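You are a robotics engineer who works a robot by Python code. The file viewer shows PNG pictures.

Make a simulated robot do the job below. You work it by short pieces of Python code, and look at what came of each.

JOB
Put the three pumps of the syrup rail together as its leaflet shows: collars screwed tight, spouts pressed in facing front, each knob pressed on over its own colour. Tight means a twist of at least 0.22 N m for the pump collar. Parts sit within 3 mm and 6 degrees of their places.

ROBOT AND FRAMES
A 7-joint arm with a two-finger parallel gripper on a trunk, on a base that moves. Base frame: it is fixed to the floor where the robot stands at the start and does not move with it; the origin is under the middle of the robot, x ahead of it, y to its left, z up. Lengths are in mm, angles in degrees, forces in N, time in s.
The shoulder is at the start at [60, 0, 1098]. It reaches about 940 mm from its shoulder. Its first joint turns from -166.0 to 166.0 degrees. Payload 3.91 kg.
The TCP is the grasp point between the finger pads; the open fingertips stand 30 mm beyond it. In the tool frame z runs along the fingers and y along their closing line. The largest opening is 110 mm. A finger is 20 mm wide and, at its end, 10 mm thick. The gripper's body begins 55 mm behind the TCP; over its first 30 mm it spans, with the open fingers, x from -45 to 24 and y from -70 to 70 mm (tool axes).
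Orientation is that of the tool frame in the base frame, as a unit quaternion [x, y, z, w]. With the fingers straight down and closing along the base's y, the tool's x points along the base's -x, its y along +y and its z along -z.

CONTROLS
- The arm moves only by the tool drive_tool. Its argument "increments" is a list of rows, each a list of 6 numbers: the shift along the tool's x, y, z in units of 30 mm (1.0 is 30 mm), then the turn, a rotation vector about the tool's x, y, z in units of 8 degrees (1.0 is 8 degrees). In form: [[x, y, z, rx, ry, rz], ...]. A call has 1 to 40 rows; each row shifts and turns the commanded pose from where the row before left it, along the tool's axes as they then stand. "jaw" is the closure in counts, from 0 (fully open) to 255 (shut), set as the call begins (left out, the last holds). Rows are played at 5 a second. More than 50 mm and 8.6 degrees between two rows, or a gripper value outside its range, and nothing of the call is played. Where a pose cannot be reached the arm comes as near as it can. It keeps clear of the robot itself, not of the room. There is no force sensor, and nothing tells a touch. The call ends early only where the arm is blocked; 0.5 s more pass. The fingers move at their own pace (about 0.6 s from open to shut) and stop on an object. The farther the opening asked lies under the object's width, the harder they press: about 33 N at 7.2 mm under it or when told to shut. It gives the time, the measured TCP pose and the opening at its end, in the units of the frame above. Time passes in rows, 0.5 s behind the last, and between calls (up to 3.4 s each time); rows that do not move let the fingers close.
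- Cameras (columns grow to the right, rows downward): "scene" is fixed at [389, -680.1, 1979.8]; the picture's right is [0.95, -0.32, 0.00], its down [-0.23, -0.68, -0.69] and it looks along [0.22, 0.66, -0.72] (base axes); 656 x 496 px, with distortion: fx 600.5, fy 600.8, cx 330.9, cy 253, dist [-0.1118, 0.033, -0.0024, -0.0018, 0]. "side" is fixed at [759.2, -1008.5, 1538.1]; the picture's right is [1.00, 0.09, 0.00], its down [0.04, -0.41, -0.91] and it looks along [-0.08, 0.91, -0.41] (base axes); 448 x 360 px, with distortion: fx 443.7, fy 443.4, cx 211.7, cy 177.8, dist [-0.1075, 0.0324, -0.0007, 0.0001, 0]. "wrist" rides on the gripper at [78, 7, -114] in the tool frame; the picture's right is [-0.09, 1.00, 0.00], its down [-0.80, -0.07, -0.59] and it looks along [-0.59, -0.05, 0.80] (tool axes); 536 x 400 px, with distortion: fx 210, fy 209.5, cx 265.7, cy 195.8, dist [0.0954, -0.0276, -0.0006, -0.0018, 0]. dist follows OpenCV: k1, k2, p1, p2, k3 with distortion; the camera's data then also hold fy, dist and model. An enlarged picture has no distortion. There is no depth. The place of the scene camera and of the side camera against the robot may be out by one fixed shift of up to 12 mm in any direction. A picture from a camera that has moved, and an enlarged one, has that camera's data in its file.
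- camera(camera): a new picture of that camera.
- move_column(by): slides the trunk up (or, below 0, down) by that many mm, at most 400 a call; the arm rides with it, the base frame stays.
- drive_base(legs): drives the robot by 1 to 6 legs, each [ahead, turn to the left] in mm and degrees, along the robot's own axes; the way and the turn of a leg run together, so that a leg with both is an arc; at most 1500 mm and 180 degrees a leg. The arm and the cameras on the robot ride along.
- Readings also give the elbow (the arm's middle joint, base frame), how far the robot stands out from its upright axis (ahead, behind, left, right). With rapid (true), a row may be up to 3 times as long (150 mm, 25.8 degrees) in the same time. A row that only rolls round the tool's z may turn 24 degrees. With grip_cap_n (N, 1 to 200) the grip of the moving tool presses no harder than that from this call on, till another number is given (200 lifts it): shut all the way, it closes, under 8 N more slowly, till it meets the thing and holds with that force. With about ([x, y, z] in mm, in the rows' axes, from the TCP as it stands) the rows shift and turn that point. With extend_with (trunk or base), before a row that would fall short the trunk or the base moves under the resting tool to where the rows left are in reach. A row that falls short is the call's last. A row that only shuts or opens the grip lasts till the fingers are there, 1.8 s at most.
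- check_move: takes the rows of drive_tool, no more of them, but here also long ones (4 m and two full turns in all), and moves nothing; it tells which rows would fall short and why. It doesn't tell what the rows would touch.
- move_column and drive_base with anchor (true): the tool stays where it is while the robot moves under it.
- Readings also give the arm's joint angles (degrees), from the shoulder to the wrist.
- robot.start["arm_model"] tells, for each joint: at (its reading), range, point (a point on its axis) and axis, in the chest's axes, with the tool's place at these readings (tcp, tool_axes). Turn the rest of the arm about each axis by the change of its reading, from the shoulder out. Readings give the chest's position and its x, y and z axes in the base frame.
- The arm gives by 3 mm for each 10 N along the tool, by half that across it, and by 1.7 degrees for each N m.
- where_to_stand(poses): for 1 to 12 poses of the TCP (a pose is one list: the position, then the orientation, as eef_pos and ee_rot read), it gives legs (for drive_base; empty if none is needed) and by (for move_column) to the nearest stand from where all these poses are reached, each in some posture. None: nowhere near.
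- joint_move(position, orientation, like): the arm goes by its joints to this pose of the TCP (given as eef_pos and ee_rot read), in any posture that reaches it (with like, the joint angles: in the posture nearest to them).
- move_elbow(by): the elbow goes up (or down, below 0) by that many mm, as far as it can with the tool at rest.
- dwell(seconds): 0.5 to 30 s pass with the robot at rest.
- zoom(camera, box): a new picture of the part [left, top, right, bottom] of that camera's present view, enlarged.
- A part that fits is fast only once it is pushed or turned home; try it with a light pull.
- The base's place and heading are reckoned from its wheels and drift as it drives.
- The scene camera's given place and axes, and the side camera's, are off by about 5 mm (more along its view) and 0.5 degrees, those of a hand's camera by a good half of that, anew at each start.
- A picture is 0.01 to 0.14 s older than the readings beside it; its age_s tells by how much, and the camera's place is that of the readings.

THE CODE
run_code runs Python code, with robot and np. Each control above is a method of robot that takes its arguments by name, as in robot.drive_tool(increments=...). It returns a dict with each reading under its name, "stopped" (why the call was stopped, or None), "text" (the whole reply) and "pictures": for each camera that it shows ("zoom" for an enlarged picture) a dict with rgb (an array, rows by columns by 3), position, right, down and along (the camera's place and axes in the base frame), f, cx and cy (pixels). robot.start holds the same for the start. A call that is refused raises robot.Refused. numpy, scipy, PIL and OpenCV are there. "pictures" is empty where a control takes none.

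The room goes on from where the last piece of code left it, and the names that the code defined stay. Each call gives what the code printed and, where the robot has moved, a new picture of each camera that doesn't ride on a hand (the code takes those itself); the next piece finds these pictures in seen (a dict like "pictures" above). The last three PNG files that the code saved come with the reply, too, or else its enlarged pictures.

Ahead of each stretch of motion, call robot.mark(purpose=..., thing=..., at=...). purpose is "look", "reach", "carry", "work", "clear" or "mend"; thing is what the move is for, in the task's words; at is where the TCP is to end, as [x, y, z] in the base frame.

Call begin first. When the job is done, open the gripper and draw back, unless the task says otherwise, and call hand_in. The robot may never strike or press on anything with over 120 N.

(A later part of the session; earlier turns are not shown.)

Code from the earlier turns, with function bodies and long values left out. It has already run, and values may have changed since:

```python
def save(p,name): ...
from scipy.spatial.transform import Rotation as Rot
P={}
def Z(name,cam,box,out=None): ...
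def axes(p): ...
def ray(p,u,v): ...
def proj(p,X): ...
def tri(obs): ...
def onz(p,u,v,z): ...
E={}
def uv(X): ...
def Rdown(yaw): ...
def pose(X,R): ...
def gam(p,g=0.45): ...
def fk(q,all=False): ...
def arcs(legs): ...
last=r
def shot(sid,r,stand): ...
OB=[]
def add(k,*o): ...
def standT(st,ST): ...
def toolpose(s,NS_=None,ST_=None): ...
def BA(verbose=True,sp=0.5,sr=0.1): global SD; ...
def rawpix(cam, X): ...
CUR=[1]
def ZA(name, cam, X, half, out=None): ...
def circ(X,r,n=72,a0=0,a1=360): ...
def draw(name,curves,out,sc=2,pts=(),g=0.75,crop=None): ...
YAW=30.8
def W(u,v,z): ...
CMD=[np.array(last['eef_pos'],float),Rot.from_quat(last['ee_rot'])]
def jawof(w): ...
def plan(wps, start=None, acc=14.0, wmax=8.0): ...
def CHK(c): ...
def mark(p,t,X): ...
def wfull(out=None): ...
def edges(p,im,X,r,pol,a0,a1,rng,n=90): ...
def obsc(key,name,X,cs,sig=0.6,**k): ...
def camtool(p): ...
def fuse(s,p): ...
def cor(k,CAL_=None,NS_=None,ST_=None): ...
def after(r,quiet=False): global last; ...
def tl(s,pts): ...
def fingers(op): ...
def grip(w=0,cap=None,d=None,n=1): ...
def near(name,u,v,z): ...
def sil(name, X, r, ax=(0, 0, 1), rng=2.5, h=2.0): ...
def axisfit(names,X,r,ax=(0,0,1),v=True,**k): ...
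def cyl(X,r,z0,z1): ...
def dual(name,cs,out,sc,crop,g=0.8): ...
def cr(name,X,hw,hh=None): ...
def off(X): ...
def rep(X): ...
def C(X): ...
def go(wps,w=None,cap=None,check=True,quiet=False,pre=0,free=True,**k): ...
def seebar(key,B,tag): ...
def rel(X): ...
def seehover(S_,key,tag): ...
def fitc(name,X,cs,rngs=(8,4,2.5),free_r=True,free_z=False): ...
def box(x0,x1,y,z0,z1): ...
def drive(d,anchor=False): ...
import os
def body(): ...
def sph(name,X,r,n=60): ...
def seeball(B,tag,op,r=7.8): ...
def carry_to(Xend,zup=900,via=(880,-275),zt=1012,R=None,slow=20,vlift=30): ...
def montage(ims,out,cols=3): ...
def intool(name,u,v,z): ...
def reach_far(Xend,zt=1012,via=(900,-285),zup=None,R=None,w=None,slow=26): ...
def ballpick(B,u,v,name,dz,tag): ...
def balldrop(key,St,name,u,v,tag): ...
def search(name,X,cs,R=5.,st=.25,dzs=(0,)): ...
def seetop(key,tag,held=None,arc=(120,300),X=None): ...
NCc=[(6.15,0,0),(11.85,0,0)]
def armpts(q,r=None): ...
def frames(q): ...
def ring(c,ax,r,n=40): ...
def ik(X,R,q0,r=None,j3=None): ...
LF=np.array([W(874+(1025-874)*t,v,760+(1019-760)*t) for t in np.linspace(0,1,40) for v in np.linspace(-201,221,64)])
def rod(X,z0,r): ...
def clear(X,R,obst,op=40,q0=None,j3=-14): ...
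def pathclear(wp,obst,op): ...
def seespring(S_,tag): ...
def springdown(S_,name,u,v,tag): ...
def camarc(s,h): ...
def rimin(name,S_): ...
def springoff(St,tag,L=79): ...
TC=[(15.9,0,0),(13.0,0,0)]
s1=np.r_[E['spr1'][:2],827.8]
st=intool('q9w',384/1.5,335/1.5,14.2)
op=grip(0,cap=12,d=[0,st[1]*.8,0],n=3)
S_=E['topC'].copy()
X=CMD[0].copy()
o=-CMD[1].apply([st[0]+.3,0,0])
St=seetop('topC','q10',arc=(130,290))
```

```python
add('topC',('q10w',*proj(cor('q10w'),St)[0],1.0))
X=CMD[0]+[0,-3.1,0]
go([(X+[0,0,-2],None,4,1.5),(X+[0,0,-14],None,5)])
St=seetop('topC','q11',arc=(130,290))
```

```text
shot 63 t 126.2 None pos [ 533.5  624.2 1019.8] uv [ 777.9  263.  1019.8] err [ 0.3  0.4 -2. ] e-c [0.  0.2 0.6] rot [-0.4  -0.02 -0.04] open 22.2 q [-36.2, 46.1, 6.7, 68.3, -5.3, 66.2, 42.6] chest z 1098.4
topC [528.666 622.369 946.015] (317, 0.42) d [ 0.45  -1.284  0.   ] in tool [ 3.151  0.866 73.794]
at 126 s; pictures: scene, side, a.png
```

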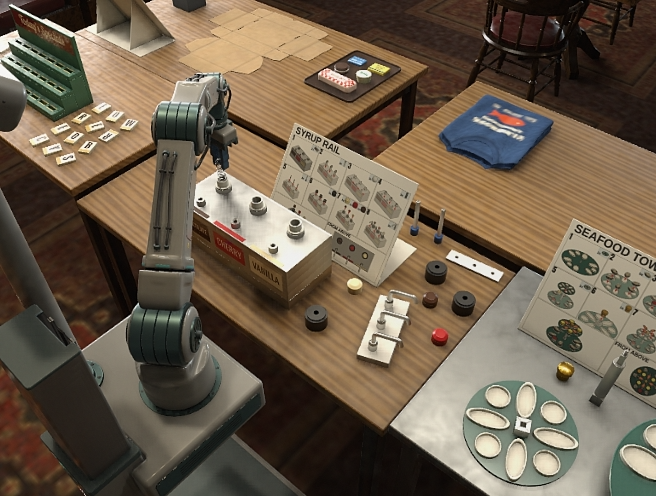

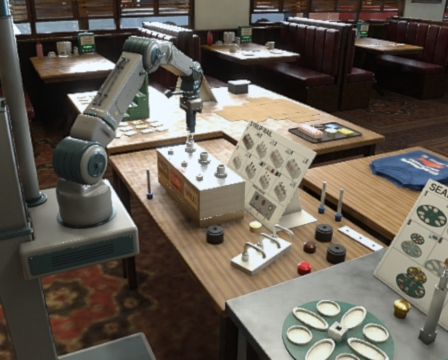

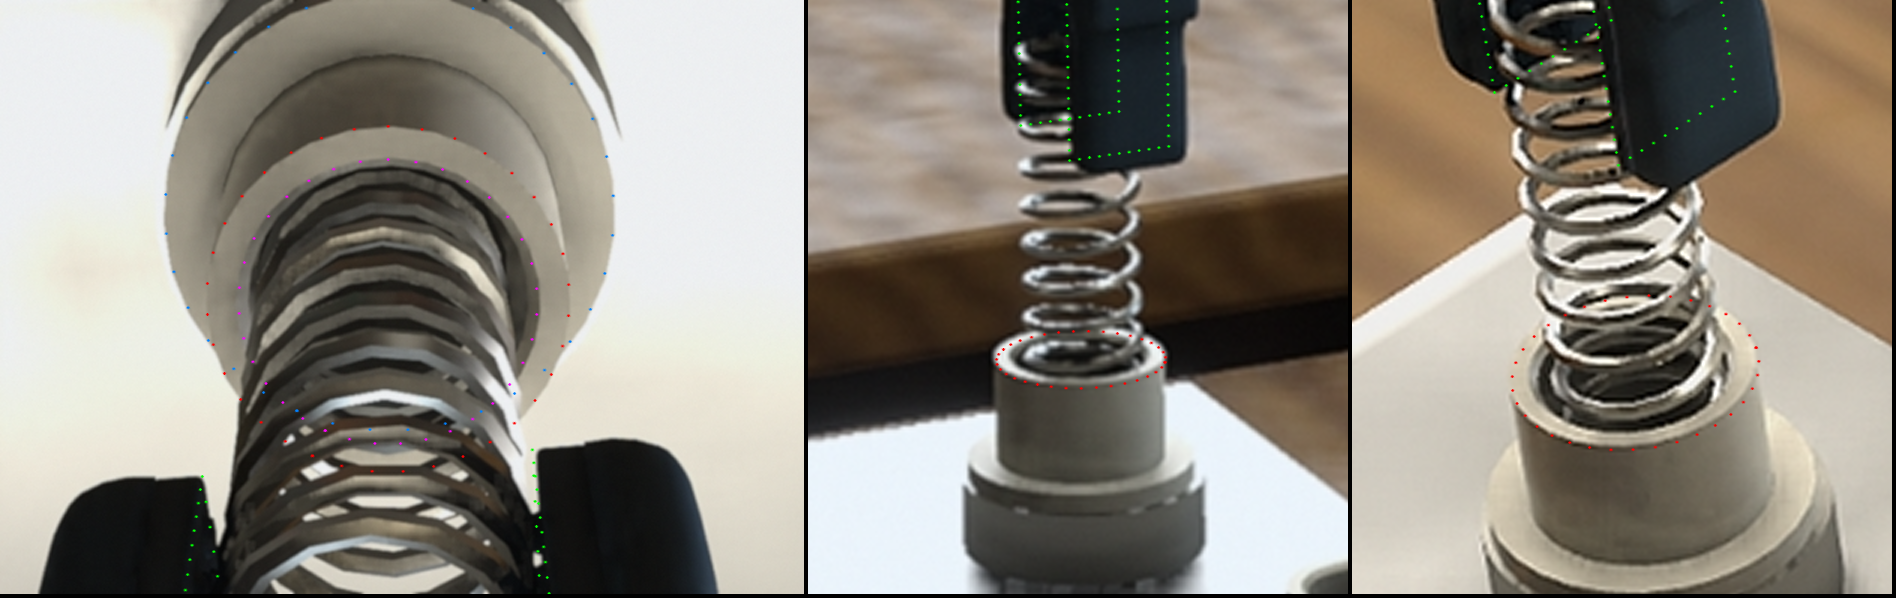

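```python
go([(CMD[0]+CMD[1].apply([0,0.5,40]),None,13)])
mark('clear','spring',St+[0,0,60]);grip(34,n=2)
ZA('q12w','wrist',St,40,'b.png')
p1=E['pl1'].copy();X=CMD[0].copy();print(uv(p1))
mark('reach','plunger',p1-[0,0,5])
go([(np.r_[X[:2],1002],None,30,18),(C(np.r_[p1[:2],1000]),None,40,30),(C(p1+[0,0,48]),None,22)])
def seepl(S_,tag):
    ZA(tag+'w','wrist',S_-[0,0,25],38);ZA(tag+'d','side',S_-[0,0,5],45);ZA(tag+'s','scene',S_-[0,0,5],45)
    n=tag+'w';cs=[(4.45,0,0),(11.6,-99.5,0,*camarc(CUR[0],100))]
    Xw=fitc(n,search(n,S_,cs[:1],R=6),cs[:1],rngs=(3,2),free_r=False)[0];T,M=toolpose(CUR[0]);print('top',Xw,Xw-S_,'in tool',M.T@(Xw-T))
    cs=[circ(Xw,4.45,24),circ(Xw-[0,0,99.5],11.6,36),tl(CUR[0],fingers(last['opening']+1))]
    montage([draw(tag+'w',cs,None,sc=1.5,g=1.),draw(tag+'d',cs,None,sc=2.4,crop=cr(tag+'d',S_+[0,0,5],90,124),g=1),draw(tag+'s',cs,None,sc=2.4,crop=cr(tag+'s',S_+[0,0,5],90,124),g=1)],'a.png',3)
    return Xw
Xp=seepl(p1,'r1')
```

```text
shot 64 t 127.4 None pos [533.6 622.4 981.7] uv [777.1 261.5 981.7] err [ 0.7 -1.9 -0.1] e-c [ 0.2 -0.3 -0.1] rot [-0.34  0.1  -0.08] open 22.2 q [-36.1, 48.3, 6.5, 70.7, -5.4, 61.6, 42.6] chest z 1098.4
shot 65 t 128.1 None pos [533.9 622.7 981.4] uv [777.4 261.6 981.4] err [ 0.9 -1.6 -0.4] e-c [ 0.2 -0.2 -0.1] rot [-0.34  0.09 -0.09] open 33.9 q [-36.1, 48.3, 6.4, 70.7, -5.5, 61.6, 42.6] chest z 1098.4
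[580.628 216.618 883.41 ]
shot 66 t 130.6 None pos [389.9 485.4 930.6] uv [583.5 217.3 930.6] err [ 0.9  1.1 -1.7] e-c [-1.1  1.  -0.5] rot [-0.3   0.01 -0.15] open 33.9 q [-45.2, 31.9, 6.7, 113.3, -6.0, 35.4, 55.4] chest z 1098.5
top [386.145 483.994 883.41 ] [-1.696  0.649  0.   ] in tool [ 2.27   0.97  47.161]
at 131 s; pictures: scene, side, b.png, a.png
```

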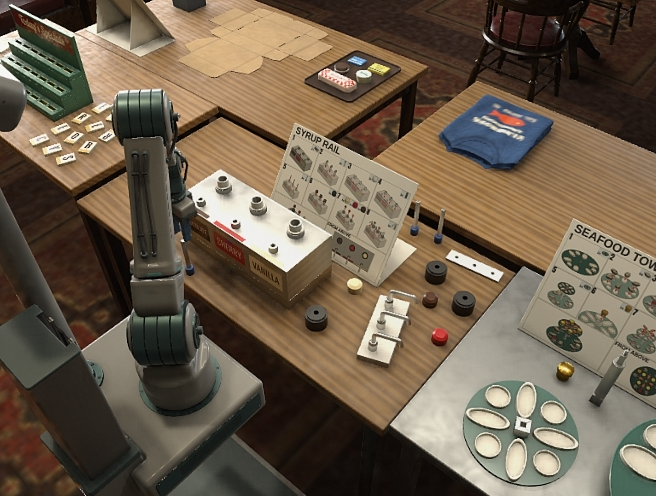

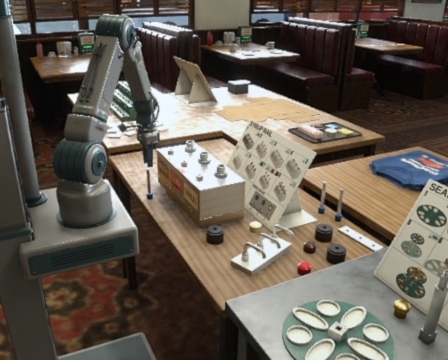

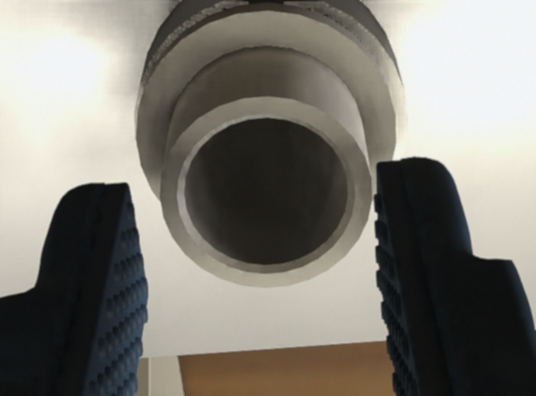

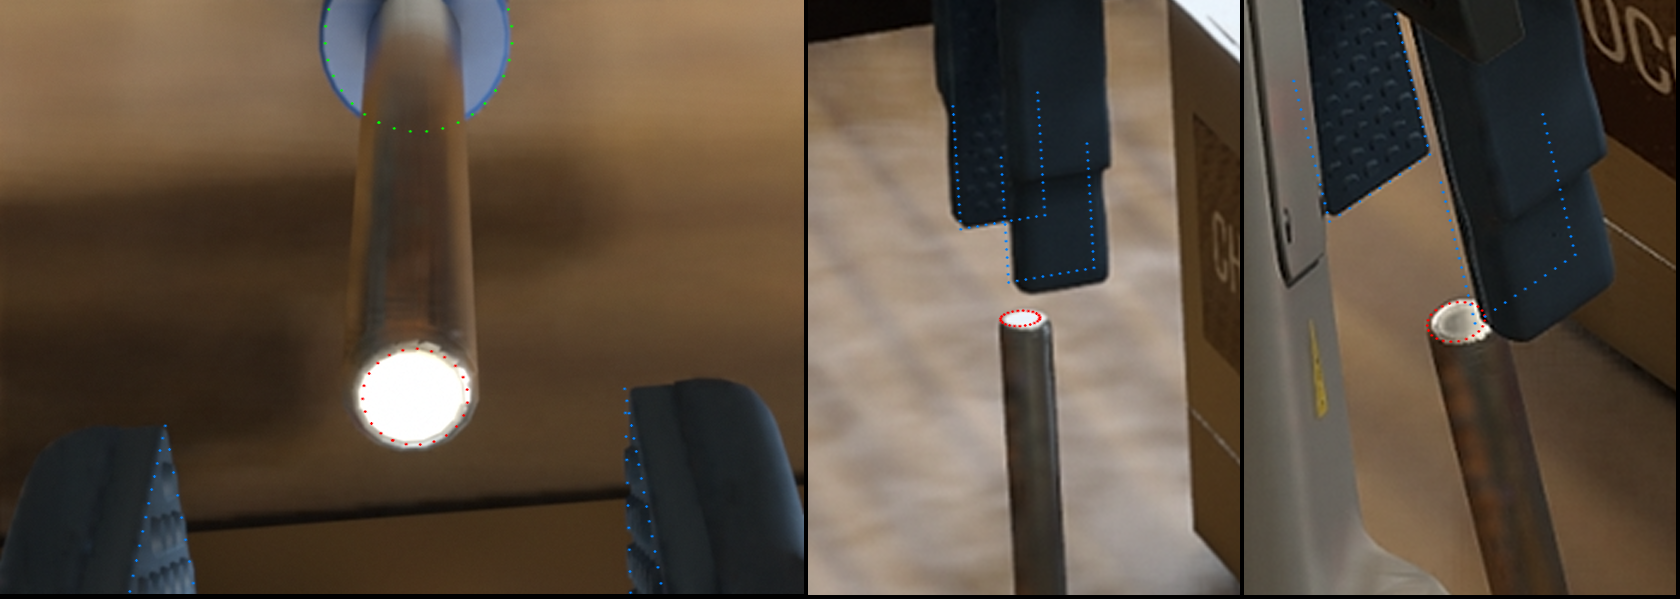

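```python
def plpick(Xp,key,tag,name):
    add(key,(name,*proj(cor(name),Xp)[0],2))
    T,M=toolpose(CUR[0]);st=M.T@(Xp-T)
    G=CMD[0]+CMD[1].apply([st[0]*.8,st[1]*.6,st[2]+5])
    go([(G+[0,0,38],None,14,6),(G,None,15)],w=26)
    Xw=seepl(Xp,tag);T,M=toolpose(CUR[0]);st=M.T@(Xw-T)
    assert abs(st[0])<3 and abs(st[1])<2.5
    op=grip(0,cap=25,d=[st[0]*.5,st[1]*.8,0] if np.hypot(st[0],st[1])>.7 else None,n=3);assert 8<op<13
    ZA(tag+'g','wrist',Xw-[0,0,40],45)
    return st
st=plpick(Xp,'pl1','r2','r1w')
```

```text
shot 67 t 132.1 None pos [388.8 485.2 878.6] uv [582.4 217.7 878.6] err [ 1.6  1.3 -1.5] e-c [-0.6  0.2  2.4] rot [-0.45  0.13 -0.08] open 28.3 q [-46.4, 38.1, 5.4, 113.8, -6.9, 28.8, 56.4] chest z 1098.4
top [386.086 484.506 883.41 ] [-0.059  0.513  0.   ] in tool [ 1.078  0.804 -4.792]
shot 68 t 133.7 None pos [387.4 484.3 879.1] uv [580.8 217.7 879.1] err [ 1.   0.2 -1. ] e-c [-0.2  0.2 -0.2] rot [-0.51  0.13 -0.21] open 11.4 q [-46.5, 38.1, 5.5, 113.7, -6.8, 29.0, 56.4] chest z 1098.4
at 134 s; pictures: scene, side, a.png
```

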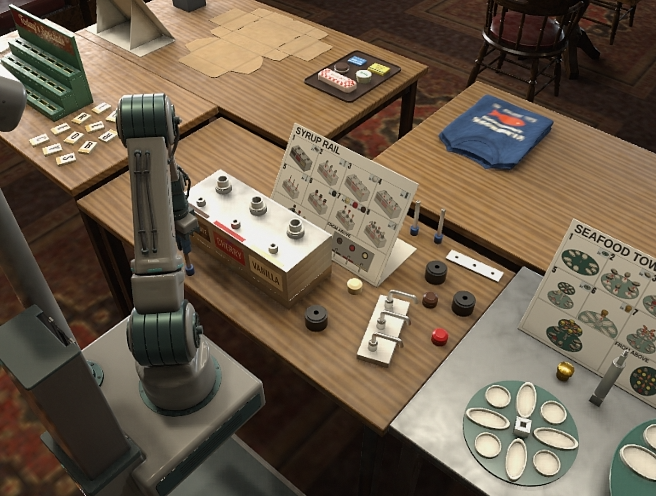

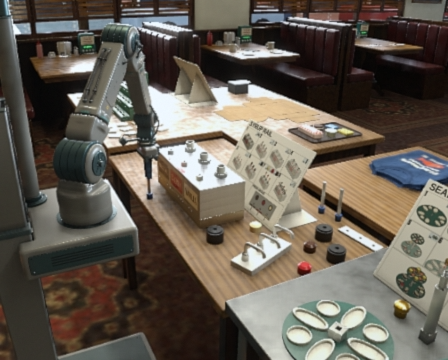

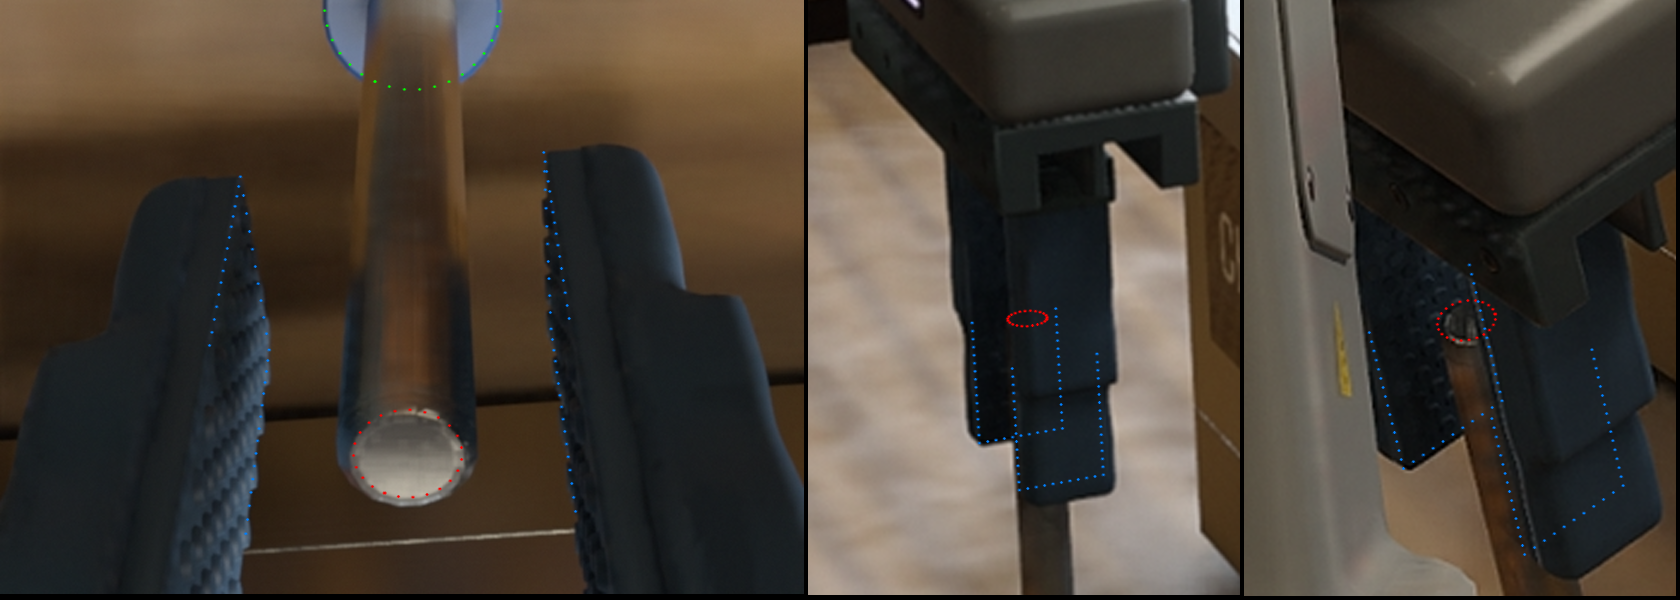

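```python
CMD[1]=Rot.from_rotvec(np.radians([-0.38,0.06,-0.12]))*CMD[1]
S_=E['topC'].copy();mark('carry','plunger',S_+[0,0,70]);X=CMD[0].copy()
go([(np.r_[X[:2],1094],Rdown(YAW),36,45),(C(np.r_[S_[:2],1094]),None,40,18),(C(S_+[0,0,117.5+8]),None,16)])
def plhover(key,tag,L=117.5):
    St=seetop(key,tag,arc=(130,290));T,M=toolpose(CUR[0])
    ZA(tag+'x','wrist',T+M@[0,0,L-15],26);n=tag+'x';cs=[(11.6,0,0,*camarc(CUR[0],140))]
    Xb=T+M@[0,0,L-22.8];Xw=fitc(n,search(n,Xb,cs,R=4),cs,rngs=(3,2),free_r=False)[0];print('piston top in tool',M.T@(Xw-T),'minus barrel',Xw-St)
    ims=[draw(n,[circ(Xw,11.6,48),circ(Xw-[0,0,22],11.6,48),circ(St,15.9,48)],None,sc=1.4,g=.7)]
    A=[M[:2,1]];b=[(Xw-St)@M[:,1]]
    for k in 'ds':
        try:
            Sr=rimin(tag+k,St);Xk=Xw-St+Sr
            nn,o,w,g=sil(tag+k,Xk-[0,0,10],11.6,rng=3);n2,o2,w2,g2=sil(tag+k,Sr-[0,0,9],15.8,rng=2);print(k,np.round(nn,2),'piston-barrel',round(nn@(Xk-Sr)+o-o2,2),'r',round(w,2),round(w2,2),round(g),round(g2))
            if abs(w-11.6)<.5 and abs(w2-15.8)<.5: A.append(nn[:2]);b.append(nn@(Xk-Sr)+o-o2)
            ims.append(draw(tag+k,[circ(Xk,11.6,36),circ(Sr,15.9,36)],None,sc=4,crop=cr(tag+k,Sr+[0,0,12],66,69),g=.8))
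        except Exception as e: print(k,e)
    A.append(M[:2,0]*.7);b.append((Xw-St)@M[:,0]*.7);d=np.linalg.lstsq(np.array(A),np.array(b),rcond=None)[0];print('offset',d)
    montage(ims,'a.png',3);return St,d,(Xw-St)[2]-22.8
St,d,gap=plhover('topC','r3');print(gap)
```

```text
shot 69 t 137.0 None pos [ 531.1  623.5 1071.1] uv [ 775.4  263.7 1071.1] err [ 1.5 -0.2 -1.6] e-c [-0.7  1.9  0.8] rot [ 0.24 -0.2  -0.17] open 11.4 q [-37.1, 43.1, 5.5, 65.2, -4.0, 71.7, 41.8] chest z 1098.4
topC [528.735 621.751 946.015] (321, 0.32) d [ 0.519 -1.902  0.   ] in tool [  1.803  -0.981 125.088]
piston top in tool [-0.436  0.298 94.703] minus barrel [ 1.161  2.114 30.399]
d [ 0.99  0.14 -0.  ] piston-barrel 2.57 r 11.85 16.23 28 30
s [ 0.99 -0.11  0.  ] piston-barrel 0.96 r 11.81 15.77 86 76
offset [1.646 2.488]
7.598935679034707
at 137 s; pictures: scene, side, a.png
```

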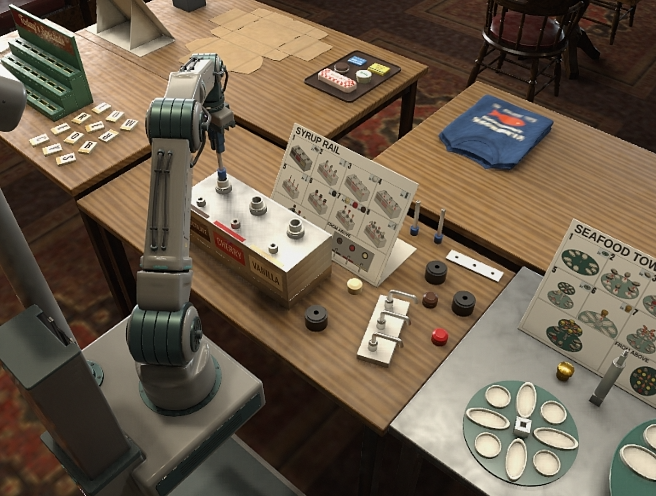

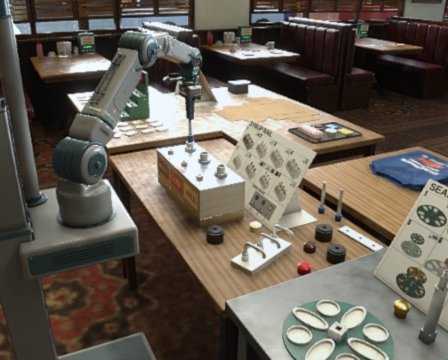

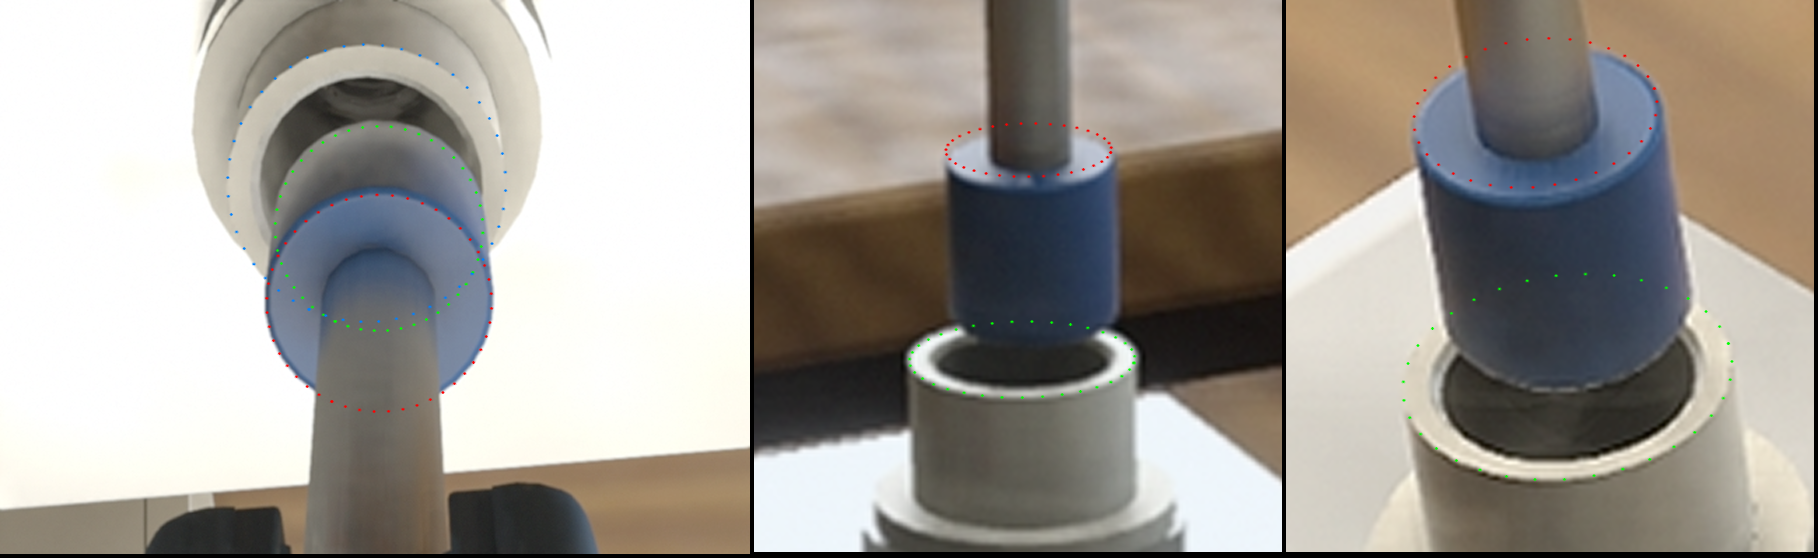

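```python
X=CMD[0]+[-1.0,-1.7,0]
go([(X+[0,0,-2.5],None,4,1.5),(X+[0,0,-15],None,5)])
def look3(X,tag,h=30,out='a.png'):
    ZA(tag+'w','wrist',X,h);ZA(tag+'d','side',X,h);ZA(tag+'s','scene',X,h)
    montage([draw(tag+'w',[],None,sc=1.4,g=.8),draw(tag+'d',[],None,sc=110/h,crop=cr(tag+'d',X,2.3*h,2.5*h),g=.8),draw(tag+'s',[],None,sc=85/h,crop=cr(tag+'s',X,3*h,3.2*h),g=.8)],out,3)
look3(St+[0,0,6],'r4')
```

```text
shot 70 t 138.1 None pos [ 529.7  620.3 1057.4] uv [ 772.6  261.7 1057.4] err [ 1.1 -1.6 -0.3] e-c [-1.5  0.7  0.8] rot [ 0.34 -0.07 -0.07] open 11.4 q [-36.9, 43.1, 5.5, 67.6, -3.9, 69.2, 41.8] chest z 1098.0
at 138 s; pictures: scene, side, a.png
```

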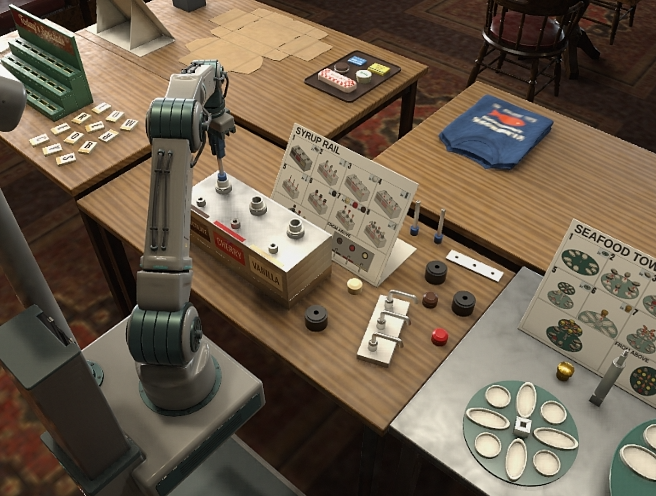

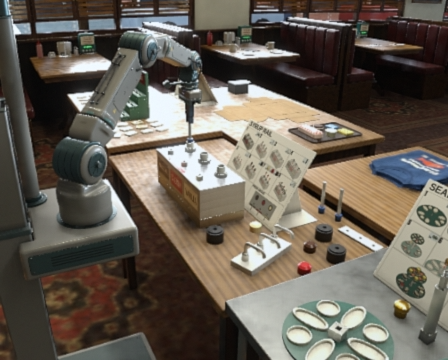

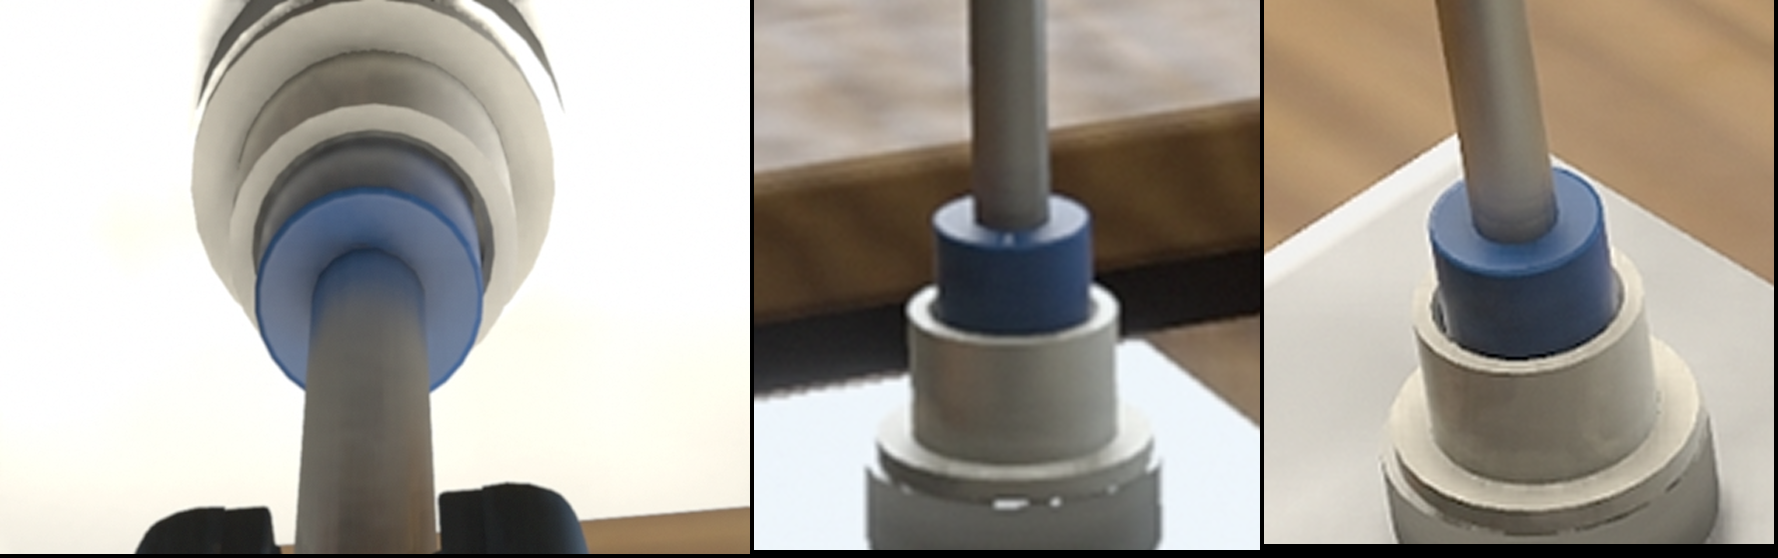

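```python
draw('r3x',[],'a.png',sc=4,crop=(200,40,330,110),g=.5)
St3=fitc('r3x',search('r3x',St,[(15.9,0,0,130,290),(13.1,0,0,130,290)],R=2),[(15.9,0,0,130,290),(13.1,0,0,130,290)],rngs=(3,2),free_r=False)[0]
draw('r3x',[circ(St3-[0,0,d],11.3,72) for d in(40,50,60,70)],'b.png',sc=4,crop=(200,40,330,110),g=.5)
```

```text
at 138 s; pictures: a.png, b.png
```

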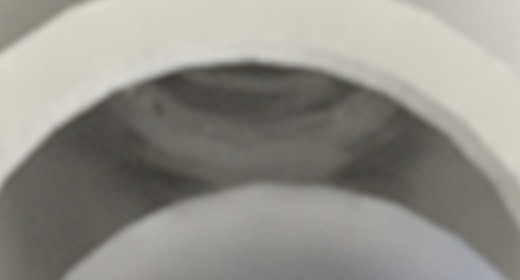

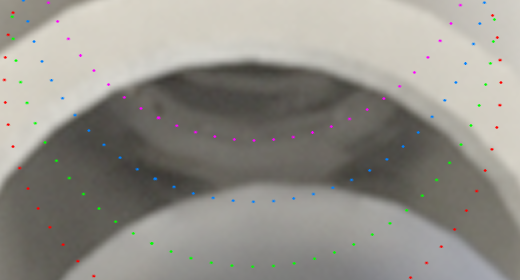

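```python
go([(CMD[0]+[0,0.5,-48],None,16,0),(CMD[0]+[0,0.5,-56],None,6)],free=False)
mark('clear','plunger',St+[0,0,120]);grip(34,cap=200,n=2)
T,M=toolpose(CUR[0])
look3(St+[0,0,35],'r5',h=45)
```

```text
shot 71 t 139.5 None pos [ 528.9  621.9 1004.9] uv [ 772.7  263.4 1004.9] err [ 0.3 -0.6  3.2] e-c [-0.3  1.8  0.3] rot [ 0.2  -0.39 -0.09] open 11.4 q [-37.2, 46.0, 5.1, 71.1, -4.3, 62.7, 42.2] chest z 1098.2
shot 72 t 140.3 None pos [ 529.1  621.7 1001.3] uv [ 772.8  263.2 1001.3] err [ 0.5 -0.8 -0.5] e-c [-0.8 -0.3  0.9] rot [-0.07 -0.18 -0.11] open 34.1 q [-37.2, 46.4, 5.1, 70.9, -4.3, 62.9, 42.2] chest z 1098.0
at 140 s; pictures: scene, side, a.png
```

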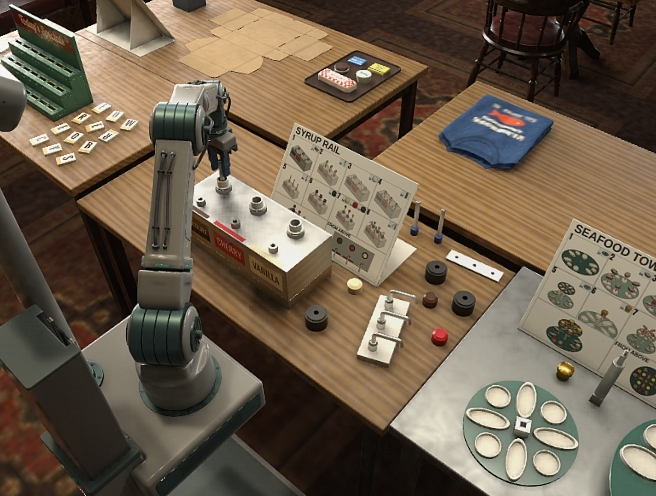

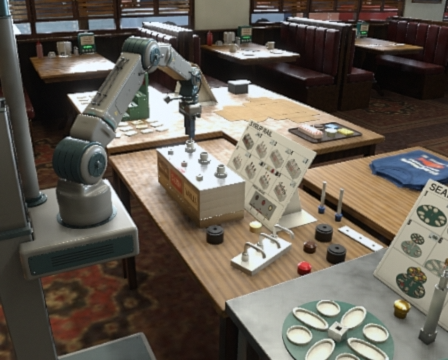

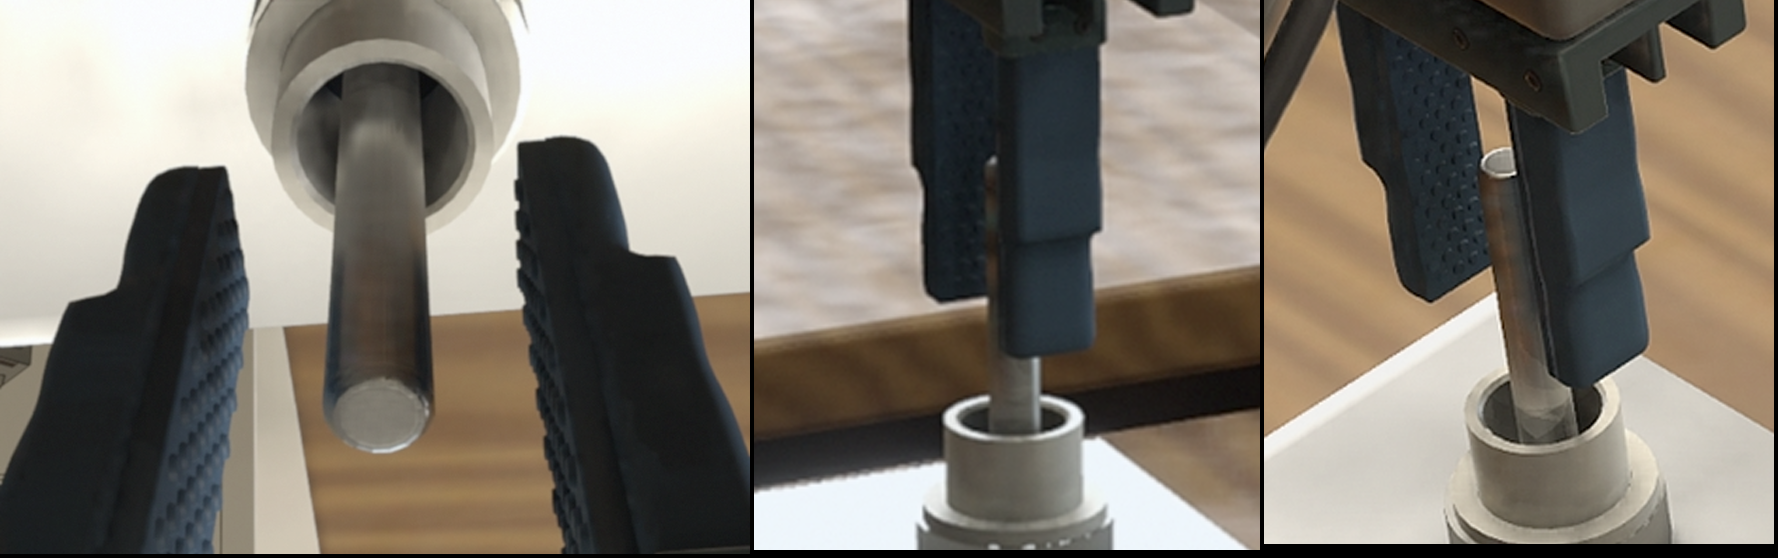

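```python
def Rtilt(yaw,t): return Rdown(yaw)*Rot.from_euler('y',-t,degrees=True)   # t>0: fingers point along the yaw direction
print(Rtilt(0,10).apply([0,0,1]))
hd=np.array(last['chest axes'])[0]*[1,1,0]
def emu(poses,shift):
    X,R=CMD[0].copy(),CMD[1];rows=[]
    for Xn,Rn in poses:
        Xn=Xn-shift*hd;rows.append(list(map(float,np.r_[R.inv().apply(Xn-X)/30,np.degrees((R.inv()*Rn).as_rotvec())/8])));X,R=Xn,Rn
    return robot.check_move(increments=rows)['text']
p2,p3,c1=E['pl2'],E['pl3'],E['col1'];up=(CMD[0]+[0,0,70]+110*hd,CMD[1])
for sh in(110,120):
    print(sh,'pl2',emu([up,(W(900,-280,1060),Rdown(YAW+40)),(W(1090,-290,950),Rdown(YAW+75)),(p2+[0,0,50],Rdown(YAW+75)),(p2-[0,0,5],Rdown(YAW+75))],sh))
    print(sh,'pl3',emu([up,(W(900,-280,1060),Rdown(YAW+40)),(W(1090,-290,950),Rtilt(YAW+40,10)),(p3+[0,0,50],Rtilt(YAW+40,10)),(p3-[0,0,5],Rtilt(YAW+40,10))],sh))
    print(sh,'pl3 v',emu([up,(W(900,-280,1060),Rdown(YAW+40)),(W(1090,-290,950),Rtilt(YAW+40,0)),(p3+[0,0,50],Rtilt(YAW+40,0)),(p3-[0,0,5],Rtilt(YAW+40,0))],sh))
    print(sh,'col1',emu([up,(W(730,-170,1060),Rdown(YAW)),(c1+[0,0,120],Rdown(YAW)),(c1+[0,0,60],Rdown(YAW)),(c1+[0,0,0],Rdown(YAW))],sh))
```

```text
[ 0.174  0.    -0.985]
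110 pl2 every row is in reach
110 pl3 every row is in reach
110 pl3 v would fall short: row 4, 5 (row 4: the arm is stretched; short by 7.0 mm and 0.0 degrees; no clear posture reaches the last pose from here; it does with the base 100.0 mm ahead and 0.0 to the left; it does with the tool turned by [-10.0, -28.0, 0.0] degrees about the base axes; with extend_with the robot looks for a place from which the rows are in reach)
110 col1 every row is in reach
120 pl2 every row is in reach
120 pl3 every row is in reach
120 pl3 v every row is in reach
120 col1 would fall short: row 3, 4, 5 (row 3: joint 4 at its end (1 is at the shoulder); short by 23.0 mm and 0.0 degrees; another posture of the arm reaches the last pose; with extend_with the robot looks for a place from which the rows are in reach)
at 140 s; pictures: scene, side
```

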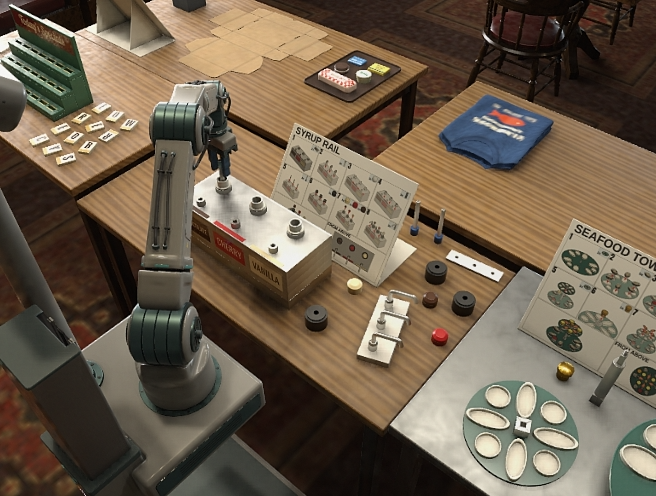

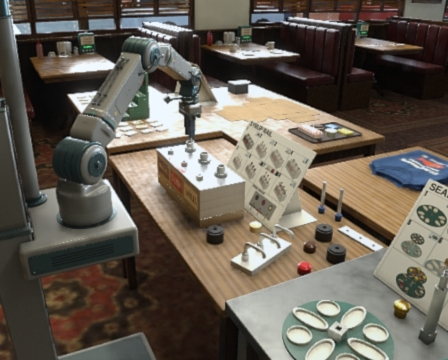

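```python
X=CMD[0].copy()
mark('reach','plunger',E['pl3']-[0,0,5])
go([(np.r_[X[:2],1085],None,30,26),(C(W(800,-120,1085)),Rdown(YAW+25),45,80),(C(W(890,-305,985)),Rtilt(YAW+40,12),40)],w=30)
drive(104)
wfull('a.png')
ks=['col2','col3','kC','kR','btFL','btBR','foot','pl3','pl2']
for k in ks:
    try: ZA('t1'+k,'wrist',E[k],40)
    except Exception as e: print(k,e)
montage([draw('t1'+k,[],None,sc=1,pts=[E[k]]) for k in ks if 't1'+k in P],'b.png',3)
```

```text
shot 73 t 144.7 None pos [923.1 194.7 982.7] uv [ 892.7 -305.4  982.7] err [ 2.   0.8 -2.4] e-c [-1.5 -1.2 -0.1] rot [ 0.17  0.08 -0.09] open 30.2 q [25.5, 44.7, 11.6, 79.0, 2.8, 50.6, -59.8] chest z 1098.0
time: 146.1
eef_pos: [1010.8, 245.1, 982.7]
ee_rot: [-0.575, 0.811, 0.061, 0.084]
opening: 30.2
joint angles: [25.5, 44.7, 11.6, 79.2, 2.8, 50.5, -59.8]
elbow: [697.7, 111.1, 1341.0]
trunk travel left (down, up): [-543.0, 67.0]
robot x, y, heading: [351.1, 50.1, 30.2]
stands out: [712.0, 255.0, 258.0, 258.0]
chest position: [352.7, 49.7, 1097.2]
chest axes: [[0.8644, 0.5027, -0.0004], [-0.5027, 0.8644, 0.0], [0.0004, 0.0002, 1.0]]
shot 74 t 146.1 None pos [1010.3  245.1  982.7] uv [ 993.4 -306.8  982.7] err [-0.5 -0.  -0. ] e-c [0.9 0.1 0. ] rot [ 0.08  0.14 -0.15] open 30.2 q [25.5, 44.7, 11.6, 79.2, 2.8, 50.5, -59.8] chest z 1097.2
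col3 -8 is not a number from 0 to 400
kR -77 is not a number from 0 to 400
at 146 s; pictures: scene, side, a.png, b.png
```

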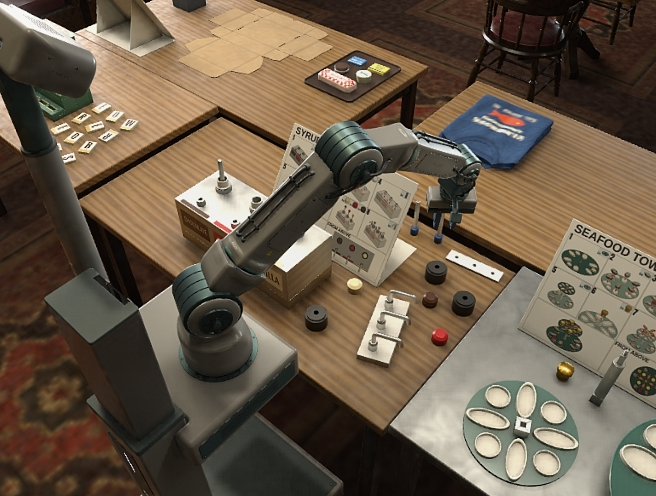

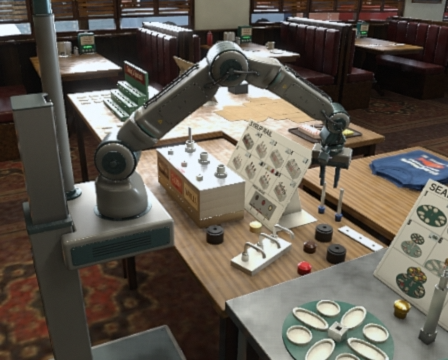

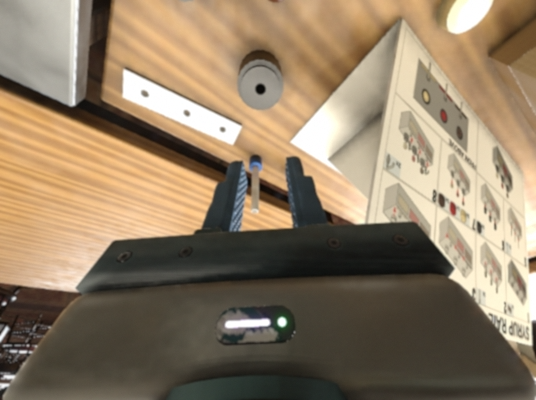

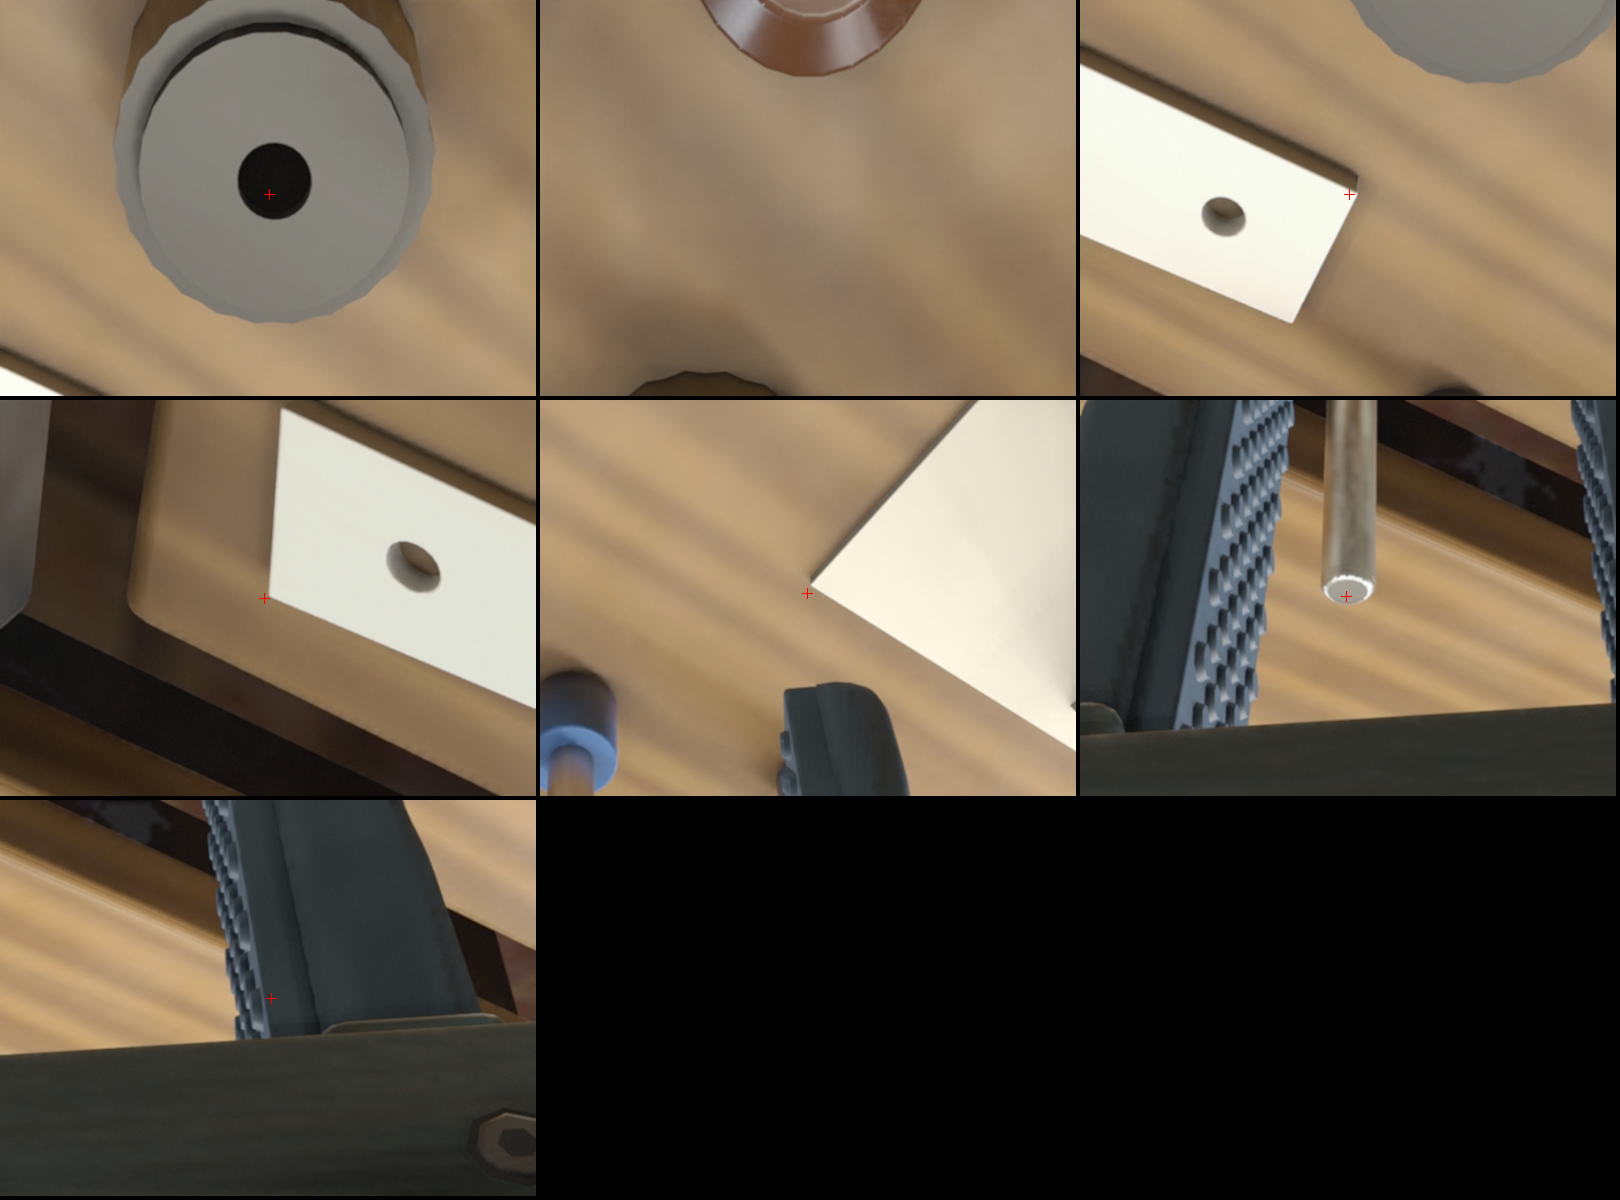

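```python
obsc('col2','t1col2',onz(cor('t1col2'),274,181,800),[(6.55,0,1),(23.9,0,0,*camarc(CUR[0],90))],rngs=(4,3))
add('foot',('t1foot',271,182,1.5));add('pl3',('t1pl3',268,190))
ZA('t2','wrist',E['kV'],40);obsc('kV','t2',search('t2',E['kV'],[(12.4,0,0),(19.6,-6,0)],R=6,st=.5),[(12.4,0,0)],rngs=(3,2))
ZA('t3','side',E['topC']+[0,0,40],50);ZA('t4','scene',E['topC']+[0,0,40],50)
BA(sp=0.9)
for k in['pl2','pl3','col2','col3','col1']: print(k,E[k],SD[k])
cs=[circ(E['topC']+[0,0,64],4.45,24),circ(E['topC'],15.9,36)]
montage([draw('t3',cs,None,sc=3,crop=cr('t3',E['topC']+[0,0,35],70,100)),draw('t4',cs,None,sc=3,crop=cr('t4',E['topC']+[0,0,35],70,100))],'a.png')
p3=E['pl3'].copy();R3=Rtilt(YAW+40,12);OBS=dict(leaf=LF,pl2=rod(E['pl2'],780,5.6))
wp=[(C(p3+[0,0,62]+W(-25,-25,0)),None,30,20),(C(p3+[0,0,48]),None,16),(C(p3-[0,0,5]),None,16)]
def pathclear(wp,obst,op):
    rows,_=plan(wp);X,R=CMD[0].copy(),CMD[1];worst={};q=np.array(last['joint angles'],float);dW=toolpose(CUR[0])[0]-CMD[0];j3=q[2]
    for r in rows:
        X=X+R.apply(np.array(r[:3])*30);R=R*Rot.from_rotvec(np.radians(np.array(r[3:])*8))
        o,q,e=clear(X+dW,R,obst,op,q0=q,j3=j3)
        for k,v in o.items():
            if k not in worst or v[1]<worst[k][1]: worst[k]=(*v,np.round(uv(X)))
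    print(len(rows),worst,q,robot.check_move(increments=rows)['text']);return min(v[1] for v in worst.values())
pathclear(wp,OBS,30)
```

```text
col2 t1col2 [1015.821  253.438  800.   ] d [0. 0. 0.] [ 6.58  23.967] (180, 0.04)
kV t2 [791.668 284.778 785.757] d [ 0.1 -0.2  0. ] [12.566] (67, 0.08)
rms 0.6143040728910442 [(('kC', 'd3'), array([ 2.9, -0.2])), (((10, 23.1, 30), 'w4a'), array([-3.3, -0.3]))]
{'scene': array([-0.696,  3.569,  1.26 ,  0.283,  0.384, -0.042]), 'side': array([-1.769,  2.426, -5.674, -0.098,  0.046, -0.169]), 'wrist': array([ 0.752, -3.516,  2.278, -0.069, -0.191, -0.064])} [0.297 0.336 0.533 0.101 0.076 0.063] {2: array([3.109, 1.943, 0.083]), 3: array([-0.738,  0.63 ,  0.208]), 4: array([0.64 , 1.006, 0.254])}
pl2 [1034.393  431.859  880.726] [0.847 1.225 1.16 ]
pl3 [1086.054  379.367  881.062] [1.067 1.487 1.463]
col2 [1017.621  254.906  799.849] [0.741 0.648 0.906]
col3 [1038.07   133.052  800.08 ] [0.777 0.662 0.943]
col1 [662.495 211.47  800.252] [0.542 0.522 0.746]
11 {'leaf': ('body', 26, array([1054., -279.,  961.])), 'pl2': ('fing', 34, array([1125., -232.,  903.]))} [ 13.  74.  12.  38.  -2.  61. -50.] every row is in reach
at 146 s; pictures: scene, side, a.png
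```

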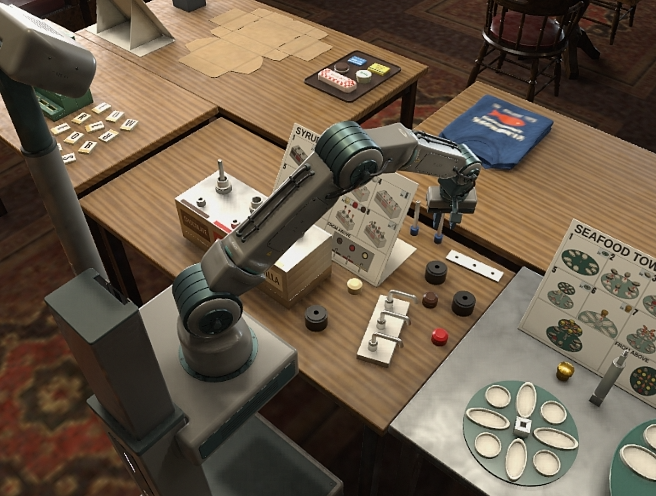

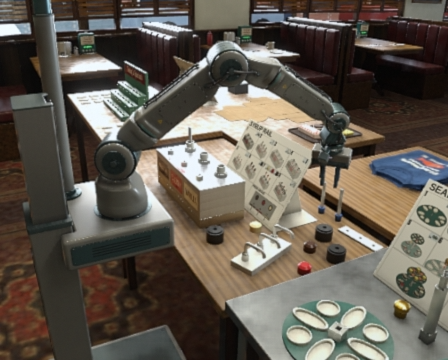

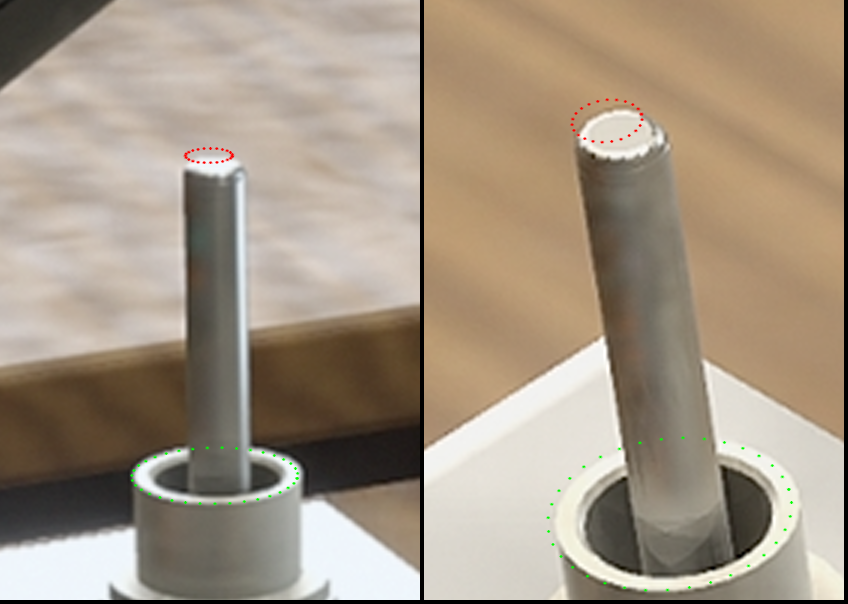

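```python
G3=p3-[0,0,17.5]-12.5*R3.apply([0,0,1])
go([(C(G3+[0,0,66]+W(-25,-25,0)),None,30,20),(C(G3+[0,0,52]),None,16)])
Xp=seepl(p3,'t5')
```

```text
shot 75 t 148.2 None pos [1085.2  373.3  927.7] uv [1123.3 -235.   927.7] err [ 0.4 -0.9 -0.5] e-c [-0.7  0.1  0.6] rot [ 0.13  0.08 -0.13] open 30.2 q [12.4, 69.5, 9.4, 38.1, 0.5, 65.1, -50.3] chest z 1097.3
top [1085.046  378.012  881.062] [-1.008 -1.356  0.   ] in tool [ 8.03   1.029 45.988]
at 148 s; pictures: scene, side, a.png
```

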